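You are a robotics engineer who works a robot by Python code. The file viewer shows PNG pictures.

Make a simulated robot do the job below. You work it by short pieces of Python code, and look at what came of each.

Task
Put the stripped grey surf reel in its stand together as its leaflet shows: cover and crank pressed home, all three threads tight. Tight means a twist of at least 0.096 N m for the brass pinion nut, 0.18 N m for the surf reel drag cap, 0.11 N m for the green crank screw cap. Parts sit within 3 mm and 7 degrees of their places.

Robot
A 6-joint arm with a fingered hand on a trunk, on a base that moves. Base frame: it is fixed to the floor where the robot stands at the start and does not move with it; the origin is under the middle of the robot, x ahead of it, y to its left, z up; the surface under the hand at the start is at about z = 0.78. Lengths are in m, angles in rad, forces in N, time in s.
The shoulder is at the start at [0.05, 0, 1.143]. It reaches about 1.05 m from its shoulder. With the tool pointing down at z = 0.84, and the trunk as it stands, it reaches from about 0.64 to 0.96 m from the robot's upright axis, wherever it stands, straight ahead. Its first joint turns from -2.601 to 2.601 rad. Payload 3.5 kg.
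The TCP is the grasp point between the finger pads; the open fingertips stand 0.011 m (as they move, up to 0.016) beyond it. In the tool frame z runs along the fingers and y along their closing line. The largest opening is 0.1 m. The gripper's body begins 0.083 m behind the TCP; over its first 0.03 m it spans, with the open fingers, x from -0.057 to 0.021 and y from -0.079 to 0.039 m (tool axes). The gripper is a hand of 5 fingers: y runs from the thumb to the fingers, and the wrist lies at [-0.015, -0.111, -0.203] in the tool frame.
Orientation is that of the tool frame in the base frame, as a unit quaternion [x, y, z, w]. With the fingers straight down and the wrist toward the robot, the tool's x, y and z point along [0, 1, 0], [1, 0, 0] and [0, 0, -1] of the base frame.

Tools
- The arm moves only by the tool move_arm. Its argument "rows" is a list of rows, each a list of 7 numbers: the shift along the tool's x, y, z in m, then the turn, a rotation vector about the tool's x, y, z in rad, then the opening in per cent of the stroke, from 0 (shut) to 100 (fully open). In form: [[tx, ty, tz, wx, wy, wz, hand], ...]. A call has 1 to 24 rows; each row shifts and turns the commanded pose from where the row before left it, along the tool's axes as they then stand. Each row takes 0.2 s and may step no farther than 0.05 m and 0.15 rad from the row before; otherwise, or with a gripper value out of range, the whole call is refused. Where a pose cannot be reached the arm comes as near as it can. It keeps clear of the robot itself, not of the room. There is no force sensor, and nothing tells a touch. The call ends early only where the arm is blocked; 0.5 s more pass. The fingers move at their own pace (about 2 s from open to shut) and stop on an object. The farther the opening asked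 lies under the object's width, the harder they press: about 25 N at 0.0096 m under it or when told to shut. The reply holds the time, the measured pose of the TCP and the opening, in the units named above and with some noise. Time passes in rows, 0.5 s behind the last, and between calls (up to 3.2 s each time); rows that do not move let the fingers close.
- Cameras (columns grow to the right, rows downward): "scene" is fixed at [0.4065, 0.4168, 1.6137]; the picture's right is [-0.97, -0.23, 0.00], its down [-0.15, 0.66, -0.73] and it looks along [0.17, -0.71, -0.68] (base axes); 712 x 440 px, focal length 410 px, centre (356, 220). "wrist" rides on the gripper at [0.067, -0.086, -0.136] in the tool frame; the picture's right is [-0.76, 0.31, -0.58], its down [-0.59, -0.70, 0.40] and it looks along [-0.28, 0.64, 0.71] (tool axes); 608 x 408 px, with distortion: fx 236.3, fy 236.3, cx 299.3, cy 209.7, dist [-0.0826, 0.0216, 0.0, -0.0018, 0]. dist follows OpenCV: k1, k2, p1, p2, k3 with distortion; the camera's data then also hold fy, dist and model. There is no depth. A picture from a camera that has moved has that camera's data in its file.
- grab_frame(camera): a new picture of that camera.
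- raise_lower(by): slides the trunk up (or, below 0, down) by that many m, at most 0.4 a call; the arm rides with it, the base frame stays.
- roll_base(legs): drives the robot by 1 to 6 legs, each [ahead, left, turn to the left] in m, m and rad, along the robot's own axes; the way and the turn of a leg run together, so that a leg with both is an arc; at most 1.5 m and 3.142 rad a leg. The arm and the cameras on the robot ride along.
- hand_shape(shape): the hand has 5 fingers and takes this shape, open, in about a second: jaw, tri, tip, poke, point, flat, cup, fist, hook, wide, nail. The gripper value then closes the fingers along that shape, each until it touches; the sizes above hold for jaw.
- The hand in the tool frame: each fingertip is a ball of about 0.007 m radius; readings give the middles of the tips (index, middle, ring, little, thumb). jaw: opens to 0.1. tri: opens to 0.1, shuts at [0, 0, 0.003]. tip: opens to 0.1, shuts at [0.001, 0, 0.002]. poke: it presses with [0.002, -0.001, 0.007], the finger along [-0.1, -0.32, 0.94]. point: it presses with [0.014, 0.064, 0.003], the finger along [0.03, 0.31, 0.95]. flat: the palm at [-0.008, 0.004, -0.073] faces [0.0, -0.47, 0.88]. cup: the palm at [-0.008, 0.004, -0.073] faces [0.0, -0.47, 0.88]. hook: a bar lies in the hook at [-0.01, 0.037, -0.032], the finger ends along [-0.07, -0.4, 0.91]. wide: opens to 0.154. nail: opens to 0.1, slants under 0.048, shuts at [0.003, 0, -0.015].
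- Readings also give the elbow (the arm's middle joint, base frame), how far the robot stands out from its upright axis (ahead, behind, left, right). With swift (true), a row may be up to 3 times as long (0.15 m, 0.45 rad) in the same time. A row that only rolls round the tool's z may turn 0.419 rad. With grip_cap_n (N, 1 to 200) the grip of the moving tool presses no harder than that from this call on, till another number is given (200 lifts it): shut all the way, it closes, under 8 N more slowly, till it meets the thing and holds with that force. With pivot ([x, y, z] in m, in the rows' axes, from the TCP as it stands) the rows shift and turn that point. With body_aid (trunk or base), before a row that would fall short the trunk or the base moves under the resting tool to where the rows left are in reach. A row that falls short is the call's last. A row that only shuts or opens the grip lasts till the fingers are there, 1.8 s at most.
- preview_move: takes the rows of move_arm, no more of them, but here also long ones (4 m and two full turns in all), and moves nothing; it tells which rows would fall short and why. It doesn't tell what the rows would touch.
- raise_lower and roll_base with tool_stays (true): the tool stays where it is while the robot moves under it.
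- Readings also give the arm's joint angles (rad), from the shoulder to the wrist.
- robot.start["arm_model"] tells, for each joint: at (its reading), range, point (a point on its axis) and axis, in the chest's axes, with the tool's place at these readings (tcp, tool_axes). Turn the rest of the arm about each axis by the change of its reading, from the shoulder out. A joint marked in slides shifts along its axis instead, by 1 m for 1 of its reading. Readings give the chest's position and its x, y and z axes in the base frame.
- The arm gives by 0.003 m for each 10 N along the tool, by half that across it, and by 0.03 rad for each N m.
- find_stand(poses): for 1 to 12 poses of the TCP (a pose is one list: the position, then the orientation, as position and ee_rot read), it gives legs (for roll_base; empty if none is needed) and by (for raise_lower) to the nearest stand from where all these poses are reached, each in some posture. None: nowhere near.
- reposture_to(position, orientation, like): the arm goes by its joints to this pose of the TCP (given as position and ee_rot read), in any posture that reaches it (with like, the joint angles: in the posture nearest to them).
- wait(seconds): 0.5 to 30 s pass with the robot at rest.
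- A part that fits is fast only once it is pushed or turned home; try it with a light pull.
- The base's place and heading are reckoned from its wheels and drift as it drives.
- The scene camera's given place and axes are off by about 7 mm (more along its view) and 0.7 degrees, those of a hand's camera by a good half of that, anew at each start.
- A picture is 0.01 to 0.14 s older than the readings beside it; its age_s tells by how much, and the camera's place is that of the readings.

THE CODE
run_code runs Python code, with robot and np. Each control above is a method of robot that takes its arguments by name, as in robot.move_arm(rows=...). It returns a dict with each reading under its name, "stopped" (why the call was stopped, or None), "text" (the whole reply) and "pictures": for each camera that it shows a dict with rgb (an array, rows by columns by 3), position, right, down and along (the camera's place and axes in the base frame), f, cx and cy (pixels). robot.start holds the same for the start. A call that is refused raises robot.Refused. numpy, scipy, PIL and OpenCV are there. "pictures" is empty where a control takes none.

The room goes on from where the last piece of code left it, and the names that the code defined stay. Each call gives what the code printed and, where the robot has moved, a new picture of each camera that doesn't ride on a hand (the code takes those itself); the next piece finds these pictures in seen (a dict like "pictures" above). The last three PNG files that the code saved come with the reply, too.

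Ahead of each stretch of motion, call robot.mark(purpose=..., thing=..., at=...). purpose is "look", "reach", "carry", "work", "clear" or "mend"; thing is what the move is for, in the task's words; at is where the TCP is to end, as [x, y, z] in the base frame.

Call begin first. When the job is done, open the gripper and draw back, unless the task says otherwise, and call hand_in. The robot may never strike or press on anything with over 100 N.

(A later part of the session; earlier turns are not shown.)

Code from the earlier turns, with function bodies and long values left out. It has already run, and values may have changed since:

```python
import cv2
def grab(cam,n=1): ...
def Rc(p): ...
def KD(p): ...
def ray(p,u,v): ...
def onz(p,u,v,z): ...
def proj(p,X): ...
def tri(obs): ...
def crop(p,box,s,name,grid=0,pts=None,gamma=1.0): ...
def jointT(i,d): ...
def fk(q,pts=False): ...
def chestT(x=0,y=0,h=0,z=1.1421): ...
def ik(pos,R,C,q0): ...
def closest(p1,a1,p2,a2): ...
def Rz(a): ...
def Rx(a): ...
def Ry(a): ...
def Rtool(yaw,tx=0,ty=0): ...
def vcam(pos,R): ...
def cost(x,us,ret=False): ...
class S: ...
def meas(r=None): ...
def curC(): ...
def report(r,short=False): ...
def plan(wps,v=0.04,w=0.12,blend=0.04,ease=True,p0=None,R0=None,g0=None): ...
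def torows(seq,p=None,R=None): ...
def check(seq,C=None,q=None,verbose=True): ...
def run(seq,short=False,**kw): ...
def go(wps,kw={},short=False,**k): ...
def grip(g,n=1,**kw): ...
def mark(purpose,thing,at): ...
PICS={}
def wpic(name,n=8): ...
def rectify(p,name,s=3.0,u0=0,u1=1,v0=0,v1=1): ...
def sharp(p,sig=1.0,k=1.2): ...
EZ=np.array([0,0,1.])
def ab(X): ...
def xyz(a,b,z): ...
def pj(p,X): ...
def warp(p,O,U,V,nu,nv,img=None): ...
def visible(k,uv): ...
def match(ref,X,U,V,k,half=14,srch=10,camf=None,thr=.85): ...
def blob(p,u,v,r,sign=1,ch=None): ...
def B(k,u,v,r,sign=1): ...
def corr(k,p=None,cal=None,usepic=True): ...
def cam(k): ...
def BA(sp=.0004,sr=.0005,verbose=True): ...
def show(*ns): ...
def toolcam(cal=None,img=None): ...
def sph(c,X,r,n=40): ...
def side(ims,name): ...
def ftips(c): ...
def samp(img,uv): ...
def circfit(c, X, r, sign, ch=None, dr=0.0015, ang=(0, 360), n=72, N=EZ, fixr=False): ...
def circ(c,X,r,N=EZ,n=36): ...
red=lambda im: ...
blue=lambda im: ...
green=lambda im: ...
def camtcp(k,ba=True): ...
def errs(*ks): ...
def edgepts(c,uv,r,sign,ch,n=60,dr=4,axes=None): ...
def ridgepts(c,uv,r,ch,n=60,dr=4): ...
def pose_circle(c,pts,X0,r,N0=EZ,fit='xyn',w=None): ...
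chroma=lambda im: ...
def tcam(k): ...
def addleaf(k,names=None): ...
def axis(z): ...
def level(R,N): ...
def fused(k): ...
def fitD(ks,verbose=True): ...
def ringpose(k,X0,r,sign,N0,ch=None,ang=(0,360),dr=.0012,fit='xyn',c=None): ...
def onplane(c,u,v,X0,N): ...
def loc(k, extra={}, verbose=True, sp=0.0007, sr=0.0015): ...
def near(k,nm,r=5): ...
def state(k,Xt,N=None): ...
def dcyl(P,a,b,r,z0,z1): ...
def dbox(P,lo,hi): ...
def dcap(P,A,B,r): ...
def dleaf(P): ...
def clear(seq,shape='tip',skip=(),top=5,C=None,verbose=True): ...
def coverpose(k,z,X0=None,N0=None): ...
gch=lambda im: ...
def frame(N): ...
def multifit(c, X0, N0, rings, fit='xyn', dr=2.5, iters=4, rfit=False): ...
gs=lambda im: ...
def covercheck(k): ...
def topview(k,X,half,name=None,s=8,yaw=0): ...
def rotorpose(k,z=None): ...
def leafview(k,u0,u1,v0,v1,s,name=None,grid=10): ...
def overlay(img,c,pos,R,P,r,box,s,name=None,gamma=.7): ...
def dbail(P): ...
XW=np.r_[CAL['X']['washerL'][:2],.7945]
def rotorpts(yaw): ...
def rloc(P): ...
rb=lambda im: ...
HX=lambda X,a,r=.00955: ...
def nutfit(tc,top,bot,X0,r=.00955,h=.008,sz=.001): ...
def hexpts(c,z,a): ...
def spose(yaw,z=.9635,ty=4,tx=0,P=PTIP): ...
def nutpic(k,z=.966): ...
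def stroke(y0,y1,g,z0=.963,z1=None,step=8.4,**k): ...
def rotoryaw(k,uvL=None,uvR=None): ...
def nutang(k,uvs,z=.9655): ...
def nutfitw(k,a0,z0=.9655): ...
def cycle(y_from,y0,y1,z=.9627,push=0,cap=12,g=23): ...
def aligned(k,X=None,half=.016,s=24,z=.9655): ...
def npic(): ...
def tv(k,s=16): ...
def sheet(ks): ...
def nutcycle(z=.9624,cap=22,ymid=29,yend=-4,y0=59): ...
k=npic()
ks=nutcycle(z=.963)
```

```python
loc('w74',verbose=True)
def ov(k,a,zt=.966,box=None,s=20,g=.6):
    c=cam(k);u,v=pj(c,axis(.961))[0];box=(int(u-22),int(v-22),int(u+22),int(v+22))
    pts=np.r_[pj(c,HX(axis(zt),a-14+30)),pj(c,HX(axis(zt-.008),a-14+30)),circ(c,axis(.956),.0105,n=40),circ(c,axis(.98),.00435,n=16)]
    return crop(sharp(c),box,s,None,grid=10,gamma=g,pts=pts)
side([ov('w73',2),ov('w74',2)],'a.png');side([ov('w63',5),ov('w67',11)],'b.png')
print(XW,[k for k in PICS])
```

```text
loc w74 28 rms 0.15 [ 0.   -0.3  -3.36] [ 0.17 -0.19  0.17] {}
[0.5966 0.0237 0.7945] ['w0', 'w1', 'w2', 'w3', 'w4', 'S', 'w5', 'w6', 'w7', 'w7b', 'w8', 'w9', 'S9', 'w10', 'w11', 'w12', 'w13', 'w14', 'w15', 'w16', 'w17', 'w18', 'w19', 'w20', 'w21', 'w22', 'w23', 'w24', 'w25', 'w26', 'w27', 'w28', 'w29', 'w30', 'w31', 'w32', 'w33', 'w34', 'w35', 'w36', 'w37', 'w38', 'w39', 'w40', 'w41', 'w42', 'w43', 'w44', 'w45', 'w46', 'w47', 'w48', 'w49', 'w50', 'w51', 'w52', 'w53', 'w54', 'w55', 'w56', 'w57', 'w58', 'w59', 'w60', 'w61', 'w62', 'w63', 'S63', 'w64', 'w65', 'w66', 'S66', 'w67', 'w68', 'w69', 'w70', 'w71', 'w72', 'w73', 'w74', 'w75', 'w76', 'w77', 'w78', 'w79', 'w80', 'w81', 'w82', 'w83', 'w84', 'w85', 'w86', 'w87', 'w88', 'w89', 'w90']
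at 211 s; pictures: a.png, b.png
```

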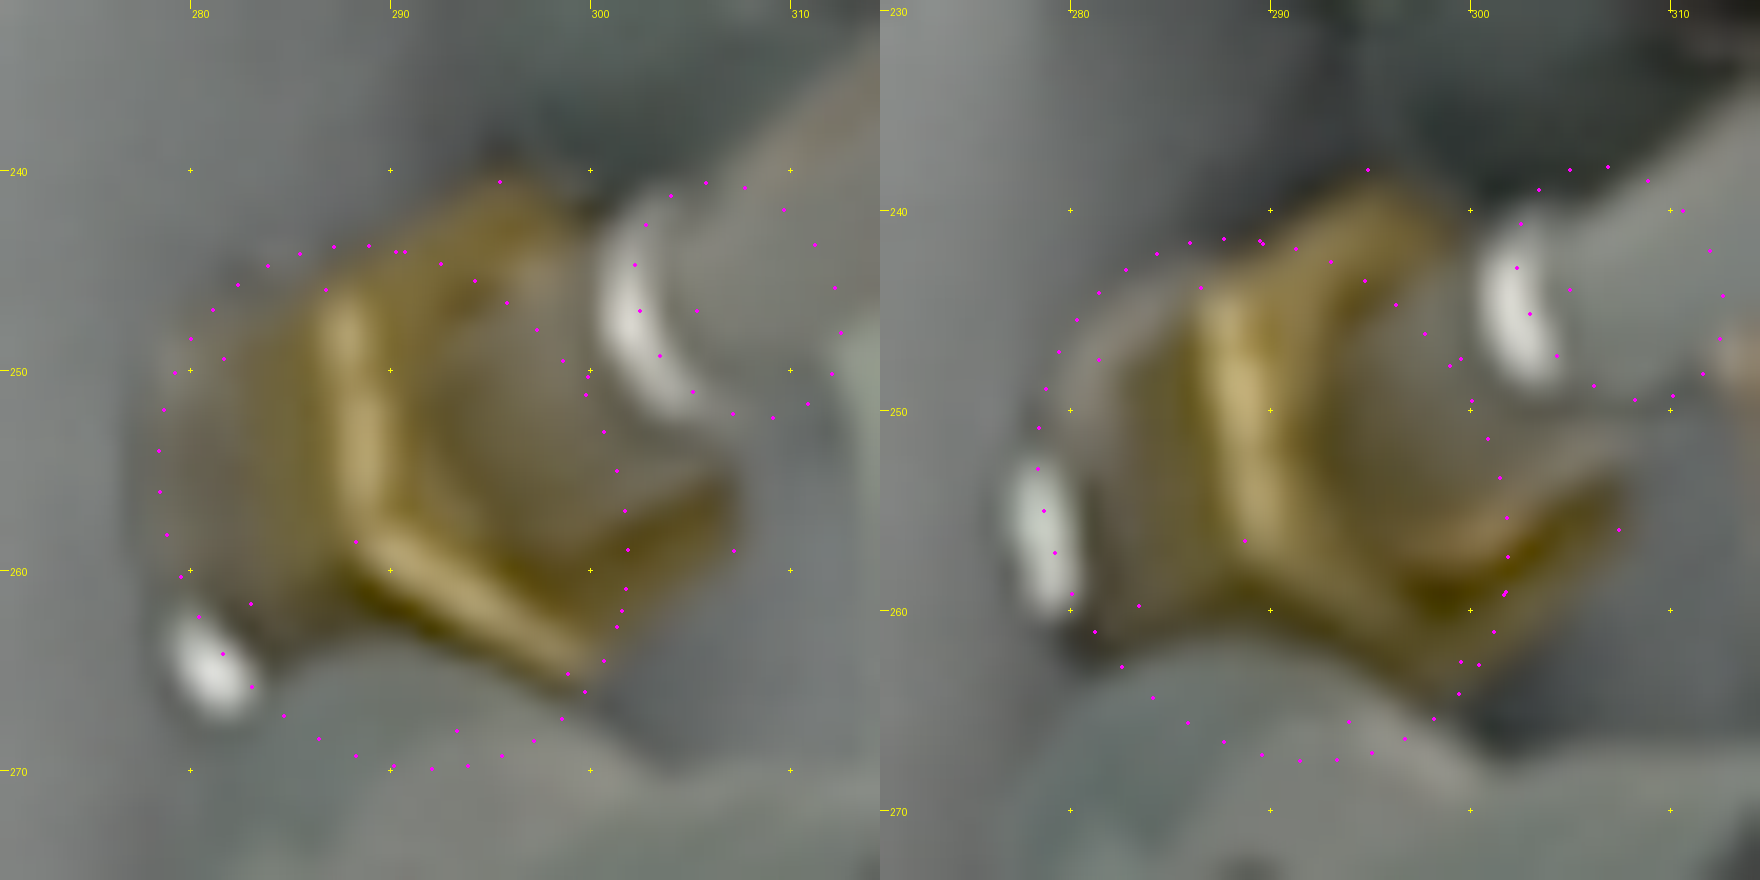

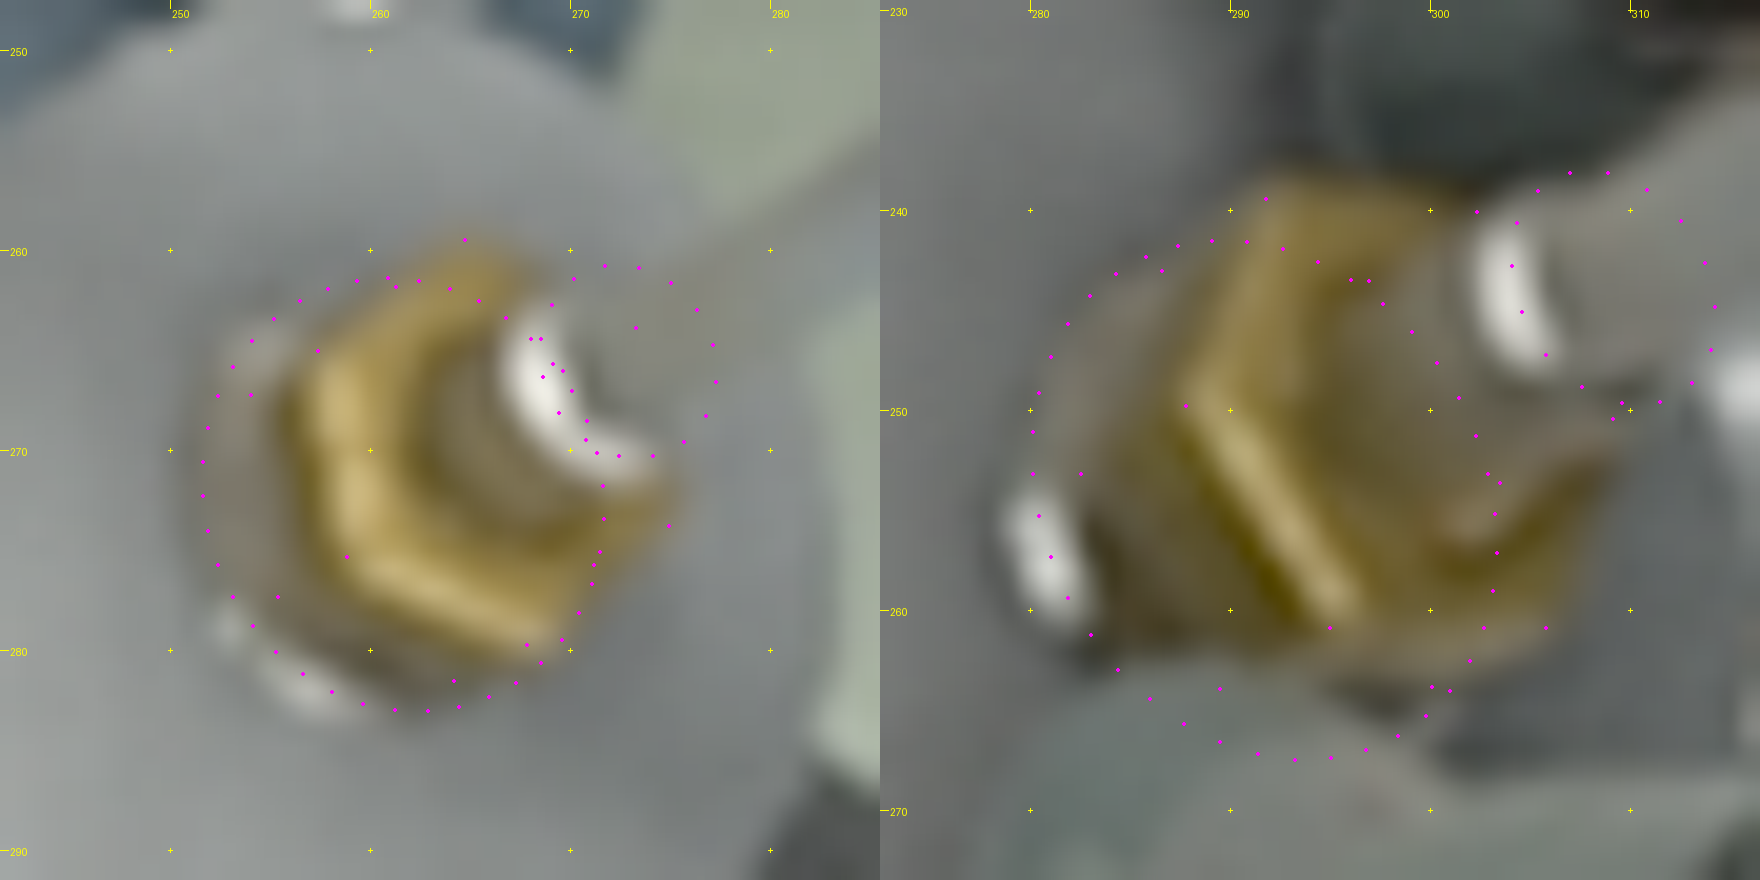

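```python
def ridge(k):
    c=cam(k);g=(c['rgb'][...,0]+c['rgb'][...,1]).astype(np.float32)/2
    vd=c['position']-axis(.966);va=np.degrees(np.arctan2(vd[1],vd[0]));best=None
    for a in np.arange(va-45,va+25,1.):
        n=np.array([np.cos(np.radians(a)),np.sin(np.radians(a)),0]);t=np.cross(EZ,n)
        rs=np.arange(.0055,.0105,.00005);ts=np.linspace(-.0035,.0035,15)
        P=axis(.966)+rs[:,None,None]*n+ts[None,:,None]*t
        v=cv2.remap(g,*[pj(c,P.reshape(-1,3)).reshape(len(rs),15,2)[...,i].astype(np.float32) for i in(0,1)],cv2.INTER_CUBIC)
        m=v.mean(1)-.7*v.std(1);i=m.argmax()
        if best is None or m[i]>best[0]:
            w=np.clip(v.mean(1)-(v.mean(1)[i]-12),0,None)*(np.abs(rs-rs[i])<.0012);best=(m[i],a,(w*rs).sum()/w.sum(),n)
    _,a,r,n=best
    return a+14,r*1e3,(n@vd)/vd[2],a-va
for k in['w63','w64','w65','w66','w67','w71','w72','w73']+['w%d'%i for i in range(75,91)]:
    a,r,sl,da=ridge(k);print(k,'flat %.0f (%.0f) r %.2f slope %.2f da %.0f'%(a,a%60,r,sl,da))
```

```text
w63 flat 127 (7) r 7.19 slope 0.51 da -21
w64 flat 124 (4) r 7.15 slope 0.68 da -25
w65 flat 126 (6) r 7.33 slope 0.69 da -26
w66 flat 73 (13) r 6.72 slope 0.73 da -19
w67 flat 190 (10) r 7.24 slope 0.78 da 2
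w71 flat 135 (15) r 7.53 slope 0.74 da -15
w72 flat 126 (6) r 7.64 slope 0.73 da -18
w73 flat 120 (0) r 7.49 slope 0.66 da -29
w75 flat 153 (33) r 7.40 slope 0.70 da -24
w76 flat 120 (0) r 7.53 slope 0.72 da -22
w77 flat 149 (29) r 7.63 slope 0.67 da -27
w78 flat 117 (57) r 7.50 slope 0.69 da -25
w79 flat 150 (30) r 7.46 slope 0.68 da -27
w80 flat 118 (58) r 7.64 slope 0.70 da -24
w81 flat 145 (25) r 7.59 slope 0.64 da -32
w82 flat 150 (30) r 7.50 slope 0.67 da -27
w83 flat 118 (58) r 7.39 slope 0.69 da -24
w84 flat 161 (41) r 7.80 slope 0.73 da -16
w85 flat 144 (24) r 7.99 slope 0.73 da -17
w86 flat 122 (2) r 7.84 slope 0.72 da -20
w87 flat 163 (43) r 7.79 slope 0.74 da -14
w88 flat 144 (24) r 7.97 slope 0.73 da -18
w89 flat 122 (2) r 7.79 slope 0.70 da -22
w90 flat 156 (36) r 7.77 slope 0.71 da -21
at 211 s; pictures: none, as the robot has not moved
```

```python
def fullcycle(z=.963,cap=22,yend=-3,y0=59):
    seq=[(*spose(S.yaw,z),23)]+stroke(S.yaw,y0,23,z+.0008,z+.0008)+[(*spose(y0,z),0)]+stroke(y0,yend,0,z,z)
    mark('work','brass pinion nut',seq[-1][0]);r=run(seq,True,grip_cap_n=cap);S.yaw=yend
    if 'out of reach' in r['text']: print('SHORT',r['text']);raise Exception
    return endpic()
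def endpic():
    k=npic();loc(k,verbose=False);a,r,sl,da=ridge(k);d=(a-S.yaw+30)%60-30;print('   flat %.0f lag %.0f r %.2f'%(a%60,d,r));return k,d
mark('work','brass pinion nut',spose(-3,.963)[0]);run(stroke(29,-3,0,.963,.963),True);S.yaw=-3
k,d=endpic();ks=[k]
for i in range(2):
    if not -3<d<12: break
    k,d=fullcycle();ks.append(k)
sheet(ks)
```

```text
t 212.0 pos [ 0.5456 -0.51    0.9664] err mm [-0.9  1.3  0.4] rot err deg [ 0.11  0.1  -0.17] w 0.0103 stop None
w91 tips [0.0015, 0.0122, 0.0028] [-0.0001, -0.0135, 0.0031]
   flat 7 lag 10 r 8.20
t 217.6 pos [ 0.5459 -0.5124  0.9665] err mm [-0.6 -1.1  0.5] rot err deg [0.06 0.33 0.5 ] w 0.0178 stop None
w92 tips [0.0028, 0.0118, 0.0029] [-0.0024, -0.0127, 0.0018]
   flat 12 lag 15 r 8.12
at 218 s; pictures: scene, a.png, b.png
```

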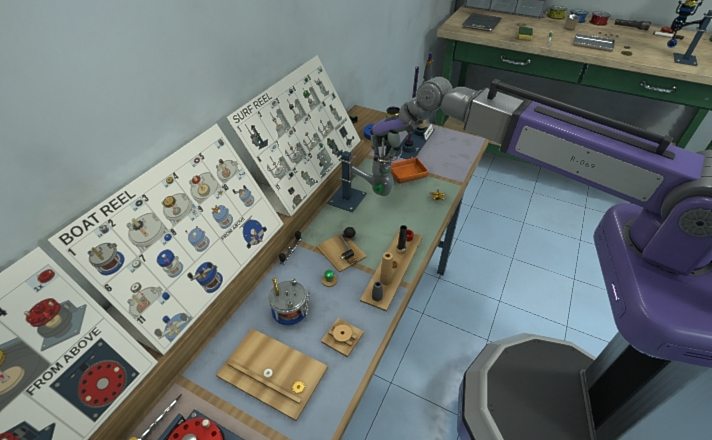

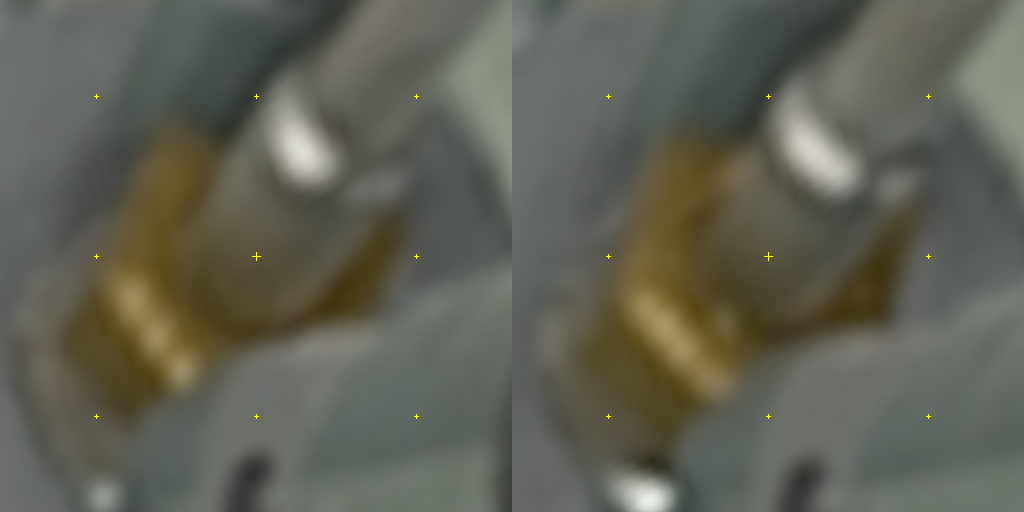

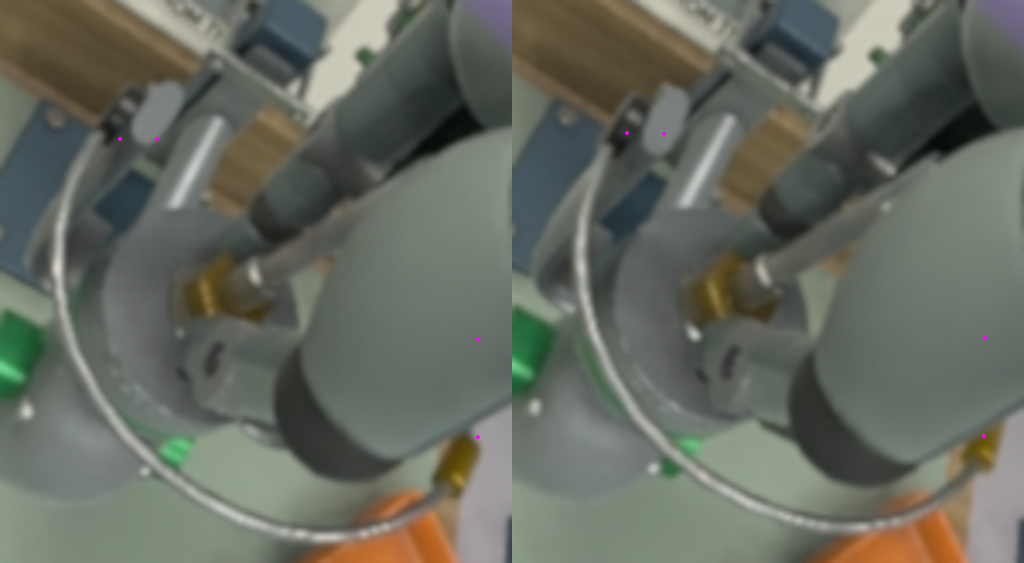

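```python
k,d=fullcycle(z=.9627,cap=25,yend=-2,y0=22);errs('w91','w92',k);sheet(['w92',k])
```

```text
t 221.2 pos [ 0.5445 -0.5108  0.9648] err mm [-2.   0.5 -0.9] rot err deg [-0.15  0.01 -0.03] w 0.0184 stop None
w93 tips [0.0013, 0.0111, 0.002] [-0.002, -0.0133, 0.0018]
   flat 3 lag 5 r 8.21
w91 vs cmd: read [-0.9  1.3  0.4] [ 0.11  0.1  -0.17] cam [-0.2  1.   1. ] [ 0.04  0.13 -0.17] BA [-0.5  0.9  0.6] [-0.02  0.18 -0.1 ]
w92 vs cmd: read [-0.6 -1.1  0.5] [0.06 0.33 0.5 ] cam [-1.  -1.7  1.4] [0.02 0.25 0.33] BA [-0.8 -0.5  0.4] [0.02 0.28 0.4 ]
w93 vs cmd: read [-2.   0.5 -0.9] [-0.15  0.01 -0.03] cam [-0.1 -0.8 -0.2] [-0.15  0.09  0.03] BA [-0.4 -0.  -0.2] [-0.07  0.12  0.02]
at 221 s; pictures: scene, a.png, b.png
```

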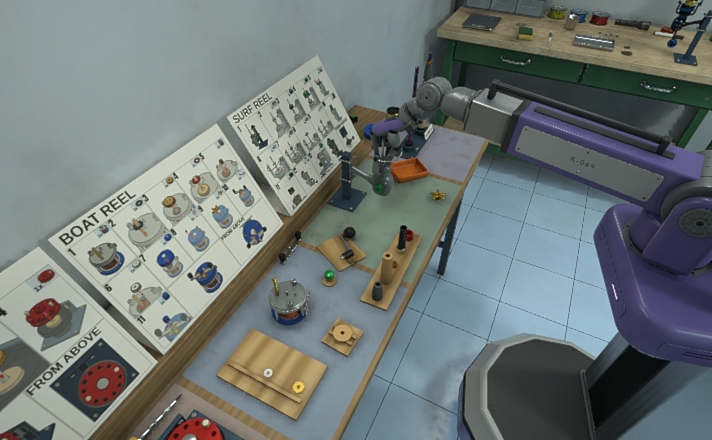

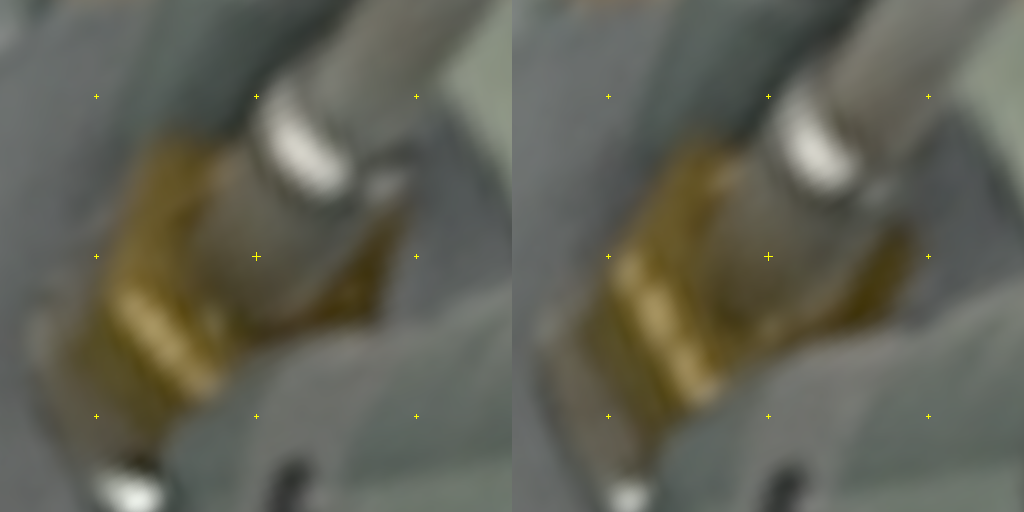

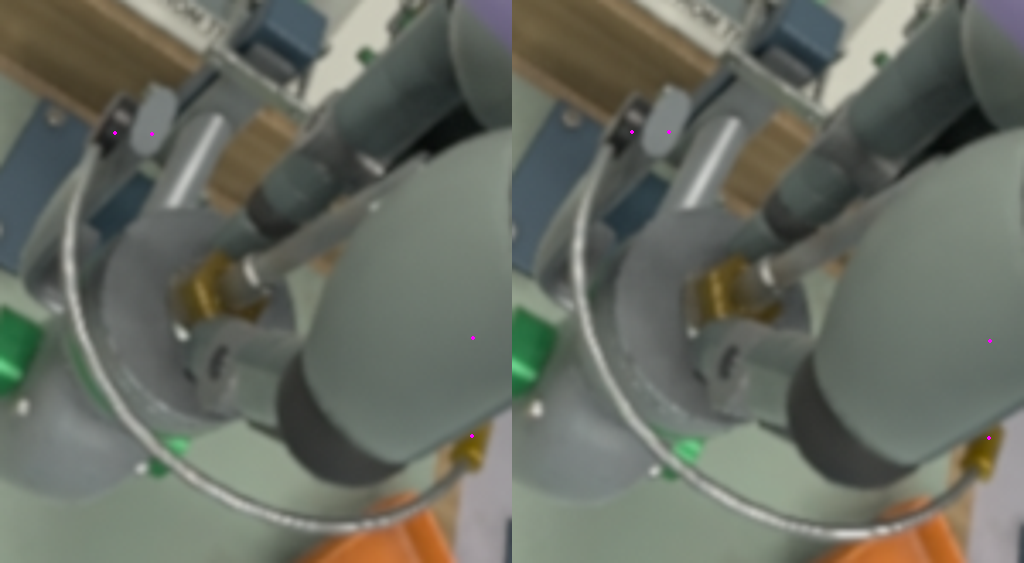

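```python
k,d=fullcycle(z=.9627,cap=25,yend=29,y0=59);errs(k);sheet(['w93',k])
```

```text
t 225.4 pos [ 0.5446 -0.5113  0.9651] err mm [-2.1 -0.3 -0.6] rot err deg [0.   0.04 0.21] w 0.0193 stop None
w94 tips [0.0027, 0.0119, 0.0023] [-0.001, -0.0136, 0.0023]
   flat 36 lag 7 r 7.99
w94 vs cmd: read [-2.1 -0.3 -0.6] [0.   0.04 0.21] cam [ 0.1 -1.3 -0. ] [-0.16 -0.09  0.34] BA [-0.4 -0.9  0. ] [-0.14 -0.12  0.38]
at 225 s; pictures: scene, a.png, b.png
```

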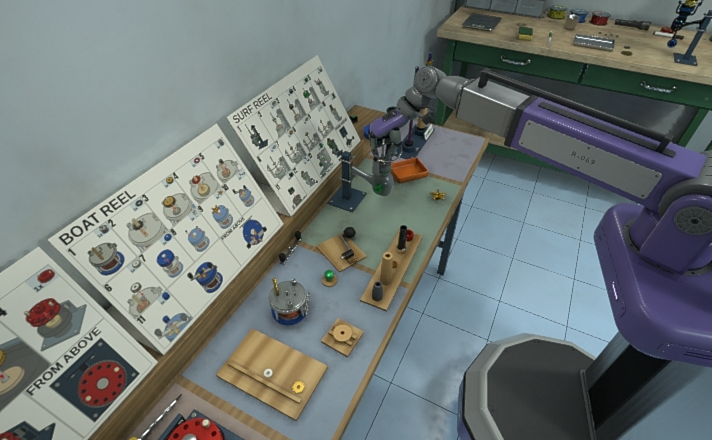

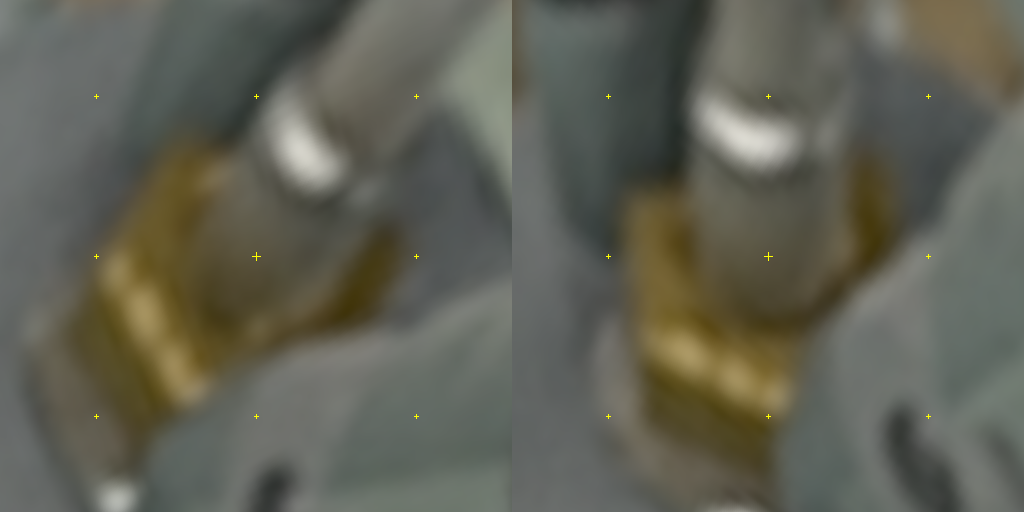

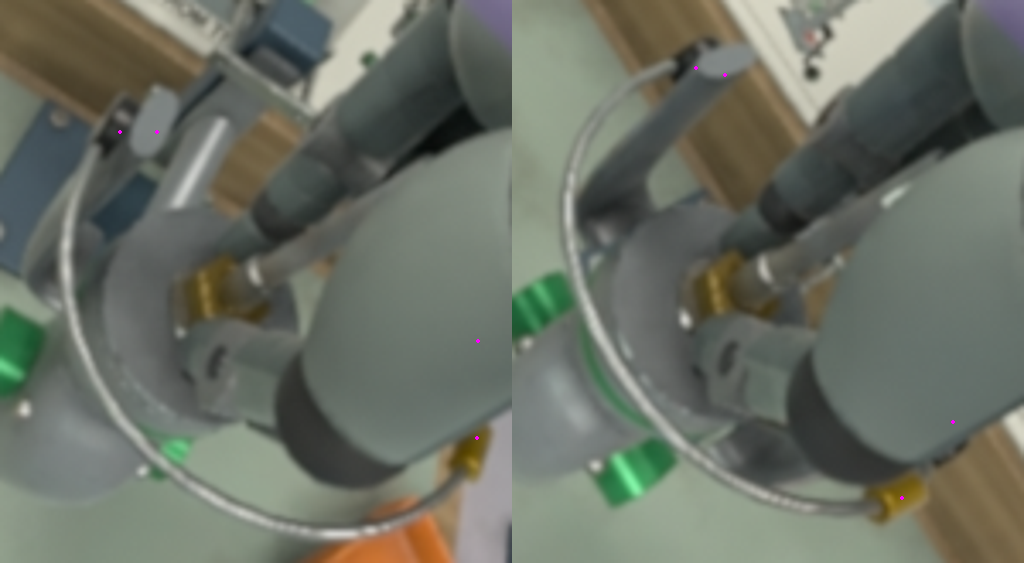

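```python
mark('work','brass pinion nut',spose(-2,.9627)[0]);run(stroke(29,-2,0,.9627,.9627),True);S.yaw=-2
k,d=endpic();errs(k);sheet(['w94',k])
```

```text
t 226.7 pos [ 0.5453 -0.5103  0.9661] err mm [-1.2  1.   0.4] rot err deg [ 0.26  0.04 -0.03] w 0.0177 stop None
w95 tips [0.0023, 0.0118, 0.003] [0.0036, -0.0133, 0.0024]
   flat 54 lag -4 r 8.06
w95 vs cmd: read [-1.2  1.   0.4] [ 0.26  0.04 -0.03] cam [-1.4 -0.8  0.1] [0.07 0.06 0.08] BA [-0.8 -0.9  0.6] [ 0.07 -0.    0.06]
at 227 s; pictures: scene, a.png, b.png
```

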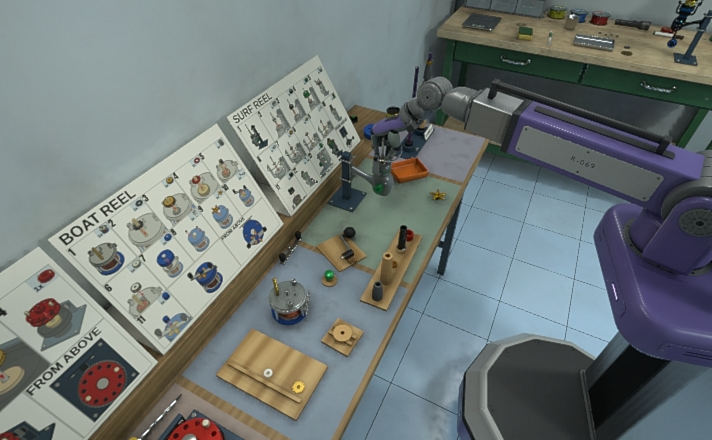

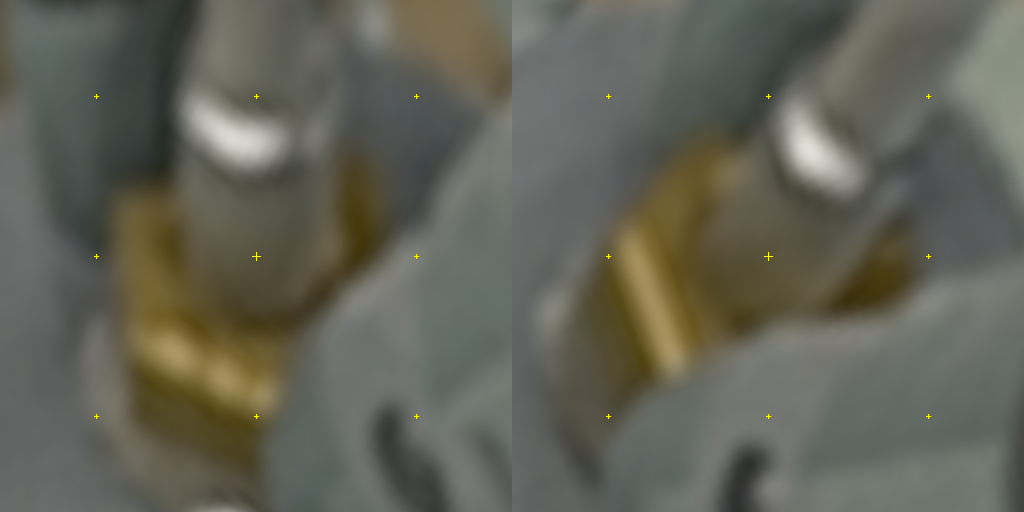

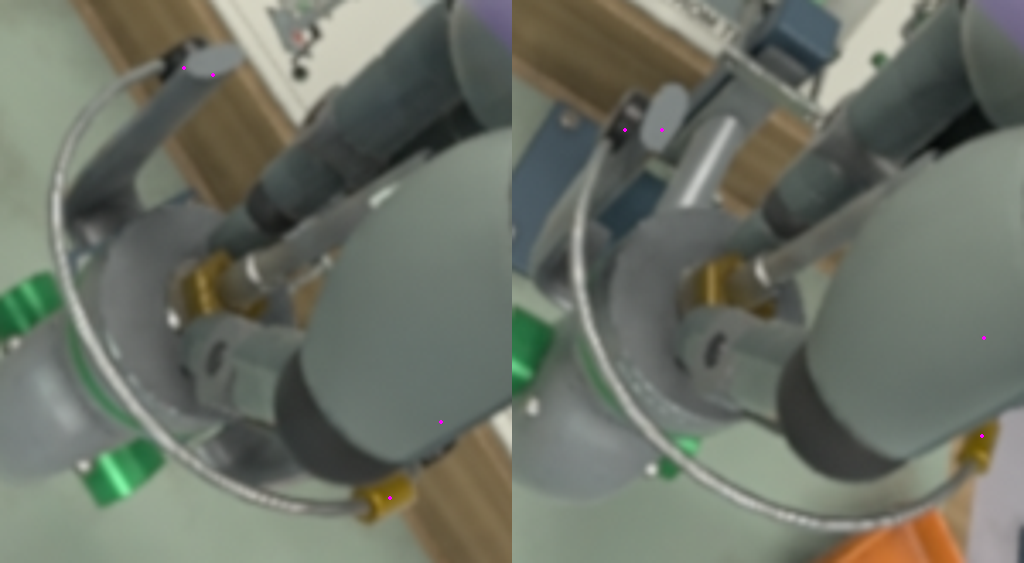

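```python
def half2(yend=-2,z=.9627):
    mark('work','brass pinion nut',spose(yend,z)[0]);run(stroke(S.yaw,yend,0,z,z),True);S.yaw=yend;return endpic()
ks=[]
for i in range(2):
    k,d=fullcycle(z=.9627,cap=20,yend=29,y0=59);errs(k);ks.append(k)
    if not -6<d<14: break
    k,d=half2();errs(k);ks.append(k)
    if not -6<d<14: break
side([tv(k,14) for k in ks],'a.png');side([crop(cam(k),(230,165,380,330),3,None,gamma=.8,pts=pj(cam(k),np.array(list(rotorpts(-104).values())))) for k in ks],'b.png')
```

```text
t 231.5 pos [ 0.5457 -0.5119  0.9653] err mm [-1.  -0.9 -0.4] rot err deg [0.05 0.3  0.05] w 0.0198 stop None
w96 tips [0.0034, 0.0127, 0.0033] [-0.0029, -0.012, 0.0021]
   flat 44 lag 15 r 8.25
w96 vs cmd: read [-1.  -0.9 -0.4] [0.05 0.3  0.05] cam [-0.4 -0.3 -1.3] [-0.09  0.32  0.05] BA [-0.7 -1.4 -0.5] [-0.    0.22 -0.02]
at 231 s; pictures: scene, a.png, b.png
```

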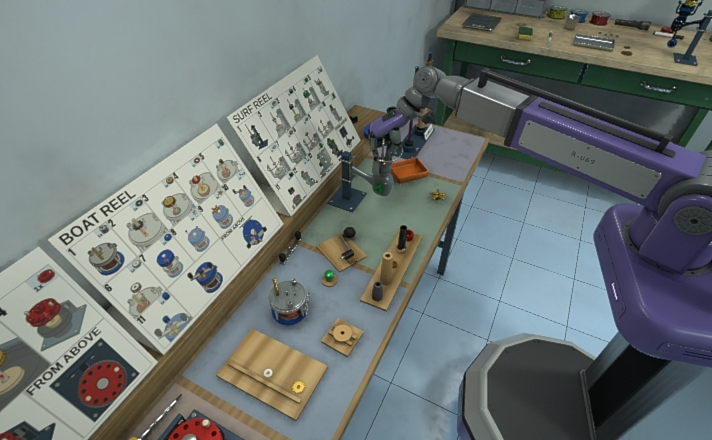

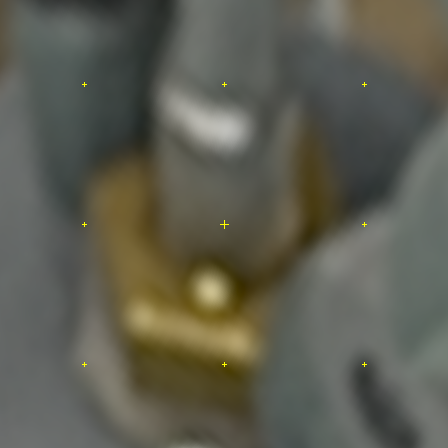

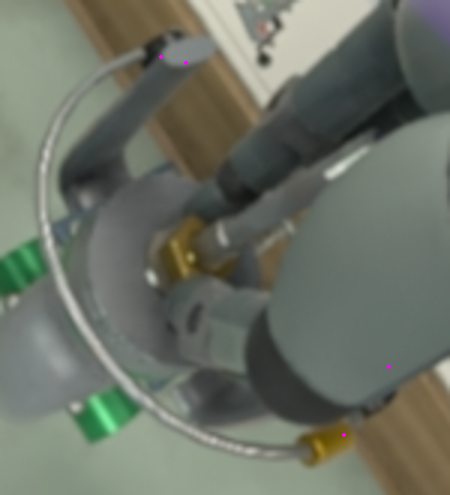

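```python
mark('work','brass pinion nut',spose(14,.9627)[0]);run(stroke(29,14,0,.9627,.9627,step=5.1),True,grip_cap_n=25);S.yaw=14
k,d=endpic();errs(k);sheet(['w96',k])
```

```text
t 232.5 pos [ 0.5446 -0.5129  0.966 ] err mm [-2.  -1.8  0.3] rot err deg [ 0.22  0.16 -0.08] w 0.0184 stop None
w97 tips [0.0021, 0.0128, 0.0028] [0.001, -0.0121, 0.0022]
   flat 16 lag 2 r 8.21
w97 vs cmd: read [-2.  -1.8  0.3] [ 0.22  0.16 -0.08] cam [-2.  -3.4 -0.5] [ 0.05  0.15 -0.02] BA [-1.4 -2.  -0.5] [0.12 0.18 0.2 ]
at 232 s; pictures: scene, a.png, b.png
```

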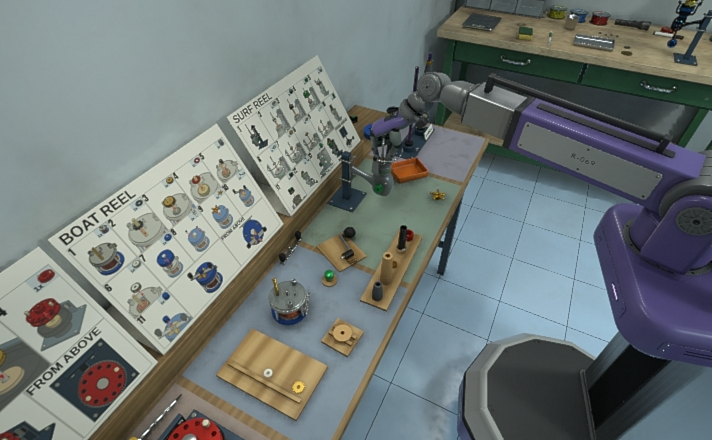

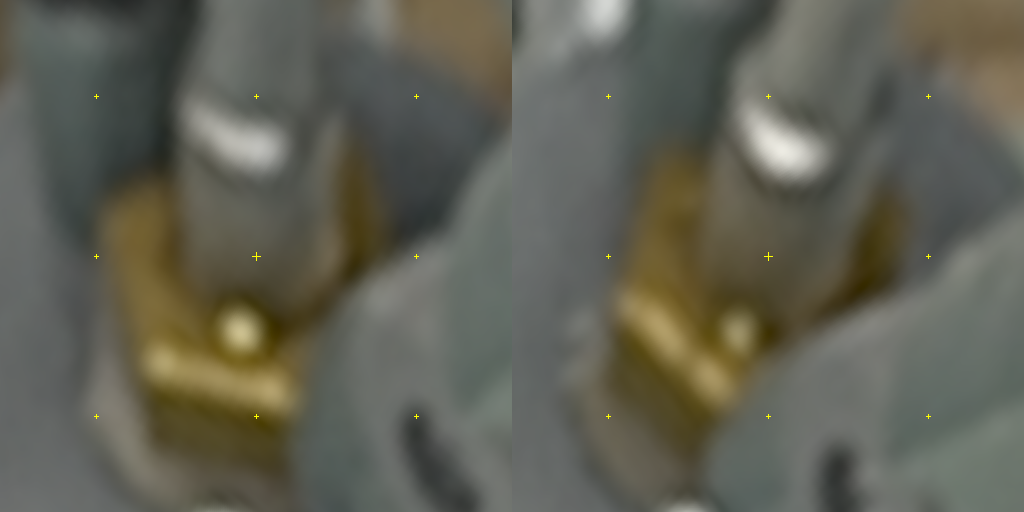

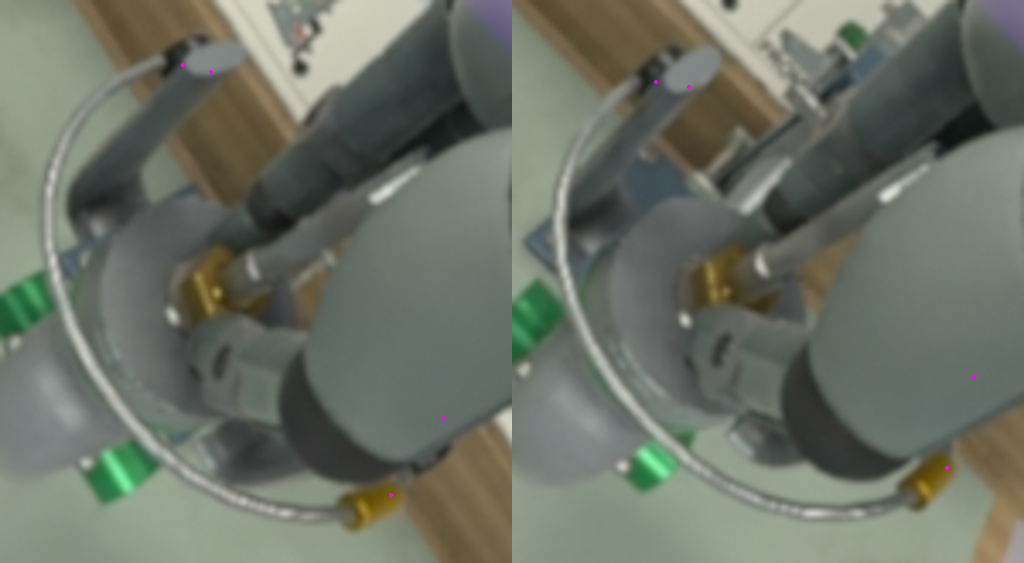

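```python
k,d=half2();ks=[k]
k,d=fullcycle(z=.9627,cap=20,yend=-2,y0=59);errs(k);ks.append(k)
if -6<d<14:
    k,d=fullcycle(z=.9627,cap=20,yend=20,y0=59);errs(k);ks.append(k)
sheet(ks)
```

```text
t 233.2 pos [ 0.5442 -0.5125  0.966 ] err mm [-2.3 -1.2  0.3] rot err deg [ 0.17 -0.05  0.38] w 0.0184 stop None
w98 tips [0.0021, 0.0128, 0.0028] [0.001, -0.0121, 0.0022]
   flat 57 lag -1 r 8.21
t 239.0 pos [ 0.5457 -0.5121  0.9658] err mm [-0.8 -0.8  0.1] rot err deg [ 0.01 -0.01 -0.19] w 0.0191 stop None
w99 tips [0.0026, 0.0109, 0.0032] [0.0003, -0.0138, 0.0031]
   flat 10 lag 12 r 8.47
w99 vs cmd: read [-0.8 -0.8  0.1] [ 0.01 -0.01 -0.19] cam [-0.2 -0.4 -0.5] [-0.09 -0.02 -0.07] BA [-0.3 -1.3  0.2] [ 0.   -0.08 -0.17]
t 242.8 pos [ 0.5466 -0.5127  0.967 ] err mm [-0.  -1.6  1.3] rot err deg [ 0.15 -0.28 -0.09] w 0.0204 stop None
w100 tips [0.0005, 0.0123, 0.0018] [0.0003, -0.0138, 0.0031]
   flat 20 lag -0 r 8.26
w100 vs cmd: read [-0.  -1.6  1.3] [ 0.15 -0.28 -0.09] cam [ 0.8 -1.9 -0. ] [ 0.18 -0.18 -0.14] BA [-0.1 -1.1  0.2] [ 0.15 -0.22 -0.03]
at 243 s; pictures: scene, a.png, b.png
```

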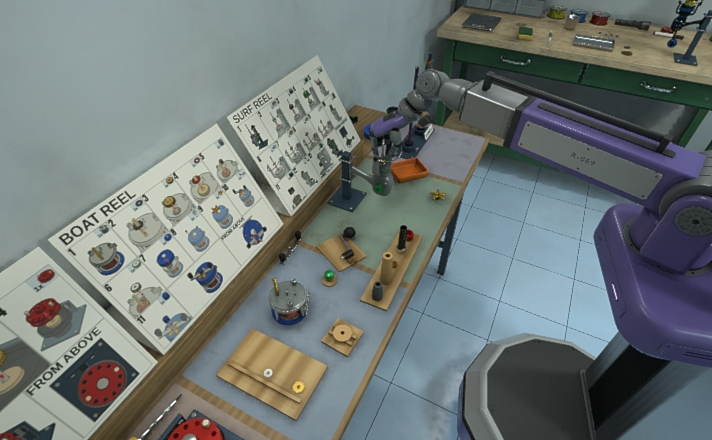

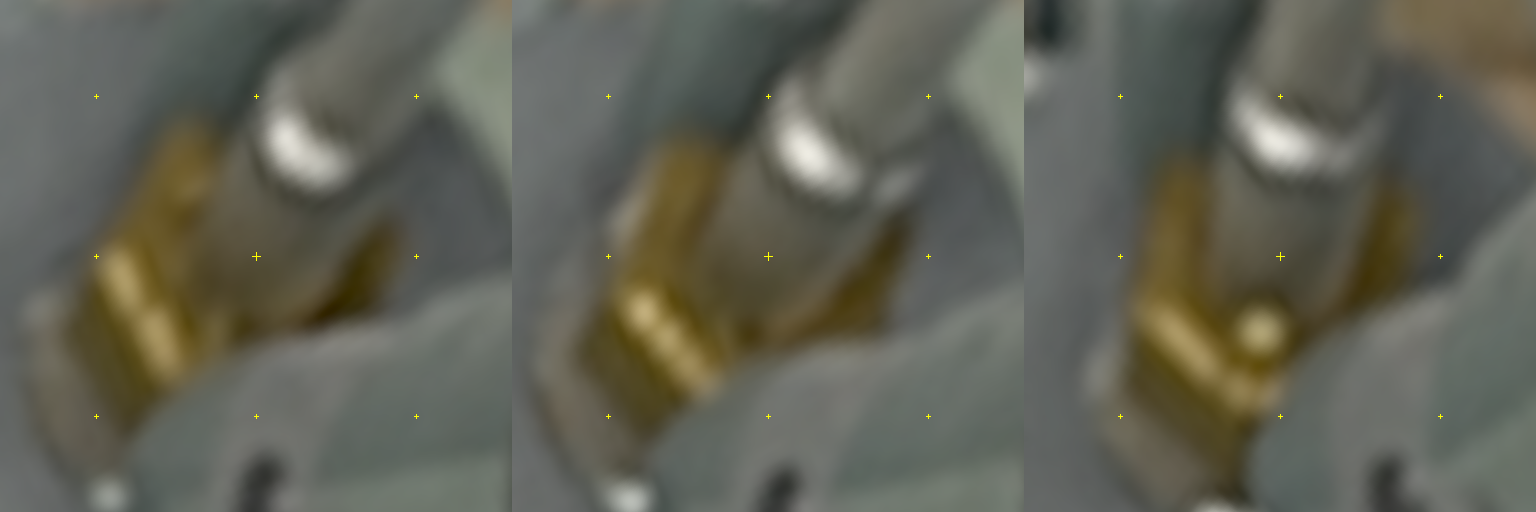

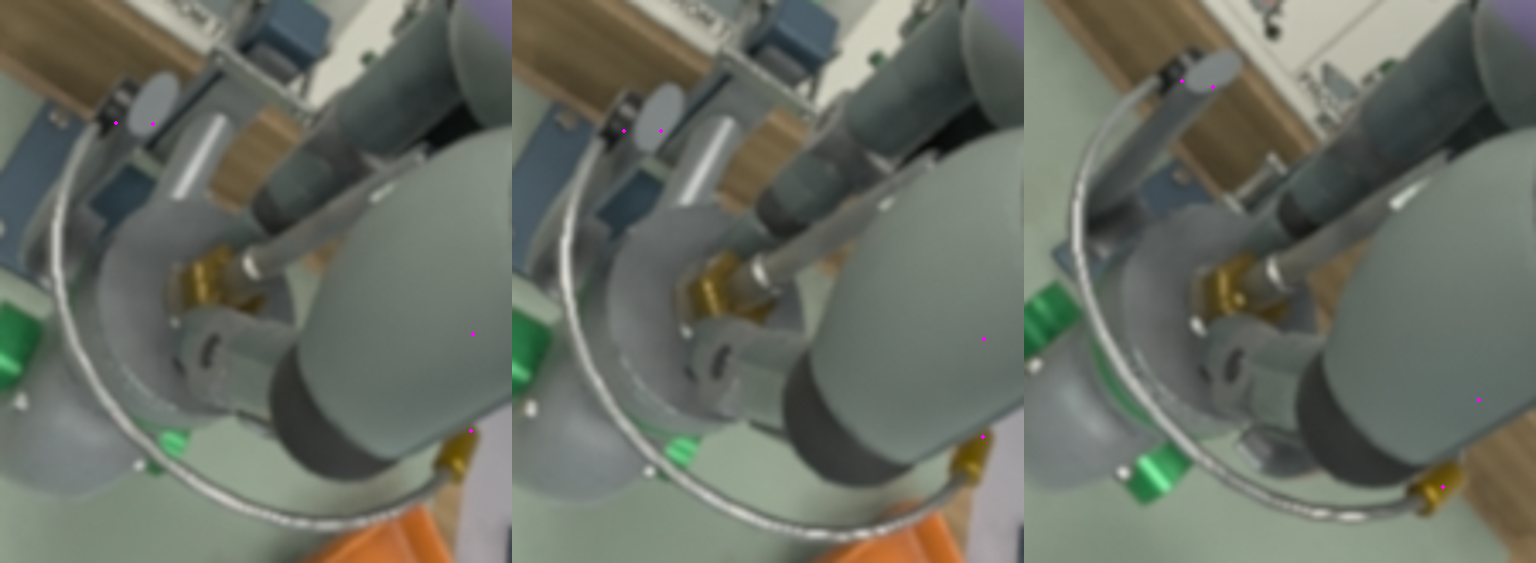

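```python
k,d=half2();ks=[k]
if -6<d<14:
    k,d=fullcycle(z=.9626,cap=20,yend=-2,y0=59);errs(k);ks.append(k)
if -6<d<14:
    k,d=fullcycle(z=.9626,cap=20,yend=20,y0=59);errs(k);ks.append(k)
sheet(ks)
```

```text
t 243.9 pos [ 0.5467 -0.5142  0.9653] err mm [ 0.2 -2.9 -0.4] rot err deg [-0.13  0.17  0.07] w 0.0193 stop None
w101 tips [0.0086, 0.01, 0.0023] [-0.0024, -0.0135, 0.001]
   flat 20 lag 22 r 8.47
at 244 s; pictures: scene, a.png, b.png
```

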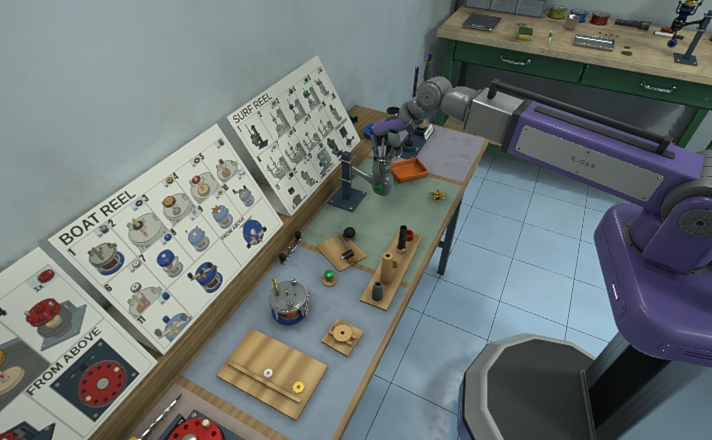

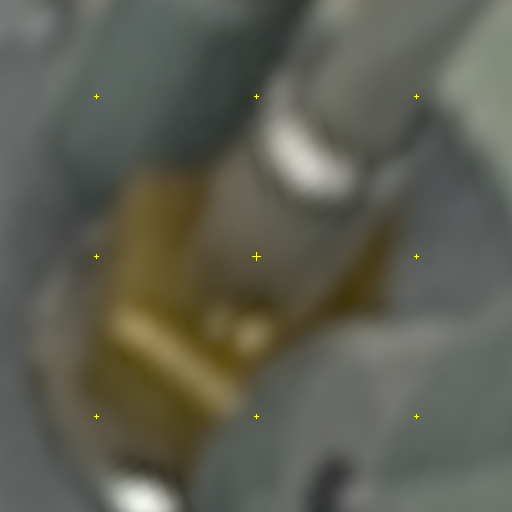

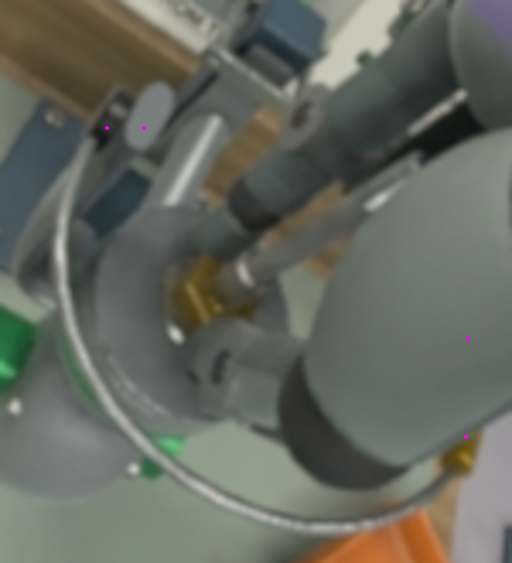

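```python
errs('w100','w101');S.ry=0
def tpose(yaw,g,dx,dy,z=.963,ty=4):
    R=Rtool(-14+yaw,0,ty);Rf=Rtool(-14+yaw);T_=np.array([0,-(g/2000+.008),.003])
    return axis(z)+Rf[:,0]*dx+Rf[:,1]*dy-R@T_,R,g
seq=[(*spose(-2,.963),23)]+stroke(-2,35,23,.9635,.9635)+[tpose(35,g,dx,-.0185,.9635) for g,dx in((32,0),(42,0),(52,0.0005),(62,.002),(62,.0064))]
for i in range(len(seq)): clear(seq[i:i+1],'tip',top=4)
for dy in(-.0145,-.010): clear([tpose(35,62,.0064,dy)],'tip',top=4)
check(seq);print(robot.preview_move(rows=torows(seq))['text'])
```

```text
w100 vs cmd: read [-0.  -1.6  1.3] [ 0.15 -0.28 -0.09] cam [ 0.8 -1.9 -0. ] [ 0.18 -0.18 -0.14] BA [-0.1 -1.1  0.2] [ 0.15 -0.22 -0.03]
w101 vs cmd: read [ 0.2 -2.9 -0.4] [-0.13  0.17  0.07] cam [-1.7 -3.   0.2] [0.01 0.15 0.07] BA [-0.4 -2.3  0.4] [-0.11  0.14  0.18]
  clear: disc 1(index@0), shaft 2(curled@0), bail 2(thumb@0), armR 2(curled@0)
  clear: disc 2(index@0), shaft 2(curled@0), bail 2(thumb@0), armR 3(curled@0)
  clear: armR 1(curled@0), disc 2(index@0), shaft 2(curled@0), bail 2(thumb@0)
  clear: armR 1(curled@0), disc 2(index@0), bail 2(thumb@0), shaft 2(curled@0)
  clear: armR 0(curled@0), bail 1(thumb@0), disc 2(index@0), shaft 2(curled@0)
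  clear: armR 0(curled@0), bail 1(thumb@0), disc 2(index@0), shaft 2(curled@0)
  clear: shaft 1(curled@0), disc 2(thumb@0), armR 3(curled@0), bail 3(thumb@0)
  clear: shaft 1(curled@0), disc 2(thumb@0), bail 4(thumb@0), armR 5(curled@0)
  clear: shaft 1(curled@0), disc 2(thumb@0), bail 6(thumb@0), armR 9(curled@0)
  clear: disc 2(thumb@0), shaft 2(curled@0), bail 8(thumb@0), armR 14(curled@0)
  clear: shaft -1(curled@0), disc 2(thumb@0), bail 8(thumb@0), armR 16(curled@0)
  clear: disc 1(thumb@0), shaft 2(thumb@0), bail 12(thumb@0), armR 18(curled@0)
  clear: shaft -2(thumb@0), disc 1(thumb@0), bail 17(thumb@0), armL 22(curled@0)
n 11 max ik err 0.0 qmin [ 0.41  1.61  0.    0.07  0.16 -1.25 -0.92] qmax [ 0.5   1.62  0.    0.13  0.55 -0.99 -0.15] max dq 0.18
every row is in reach
fingertips at the last pose, as now bent (base frame): [[0.57, -0.486, 0.964], [0.553, -0.514, 1.016], [0.555, -0.53, 1.02], [0.561, -0.538, 1.027], [0.553, -0.505, 0.965]]
at 244 s; pictures: scene
```

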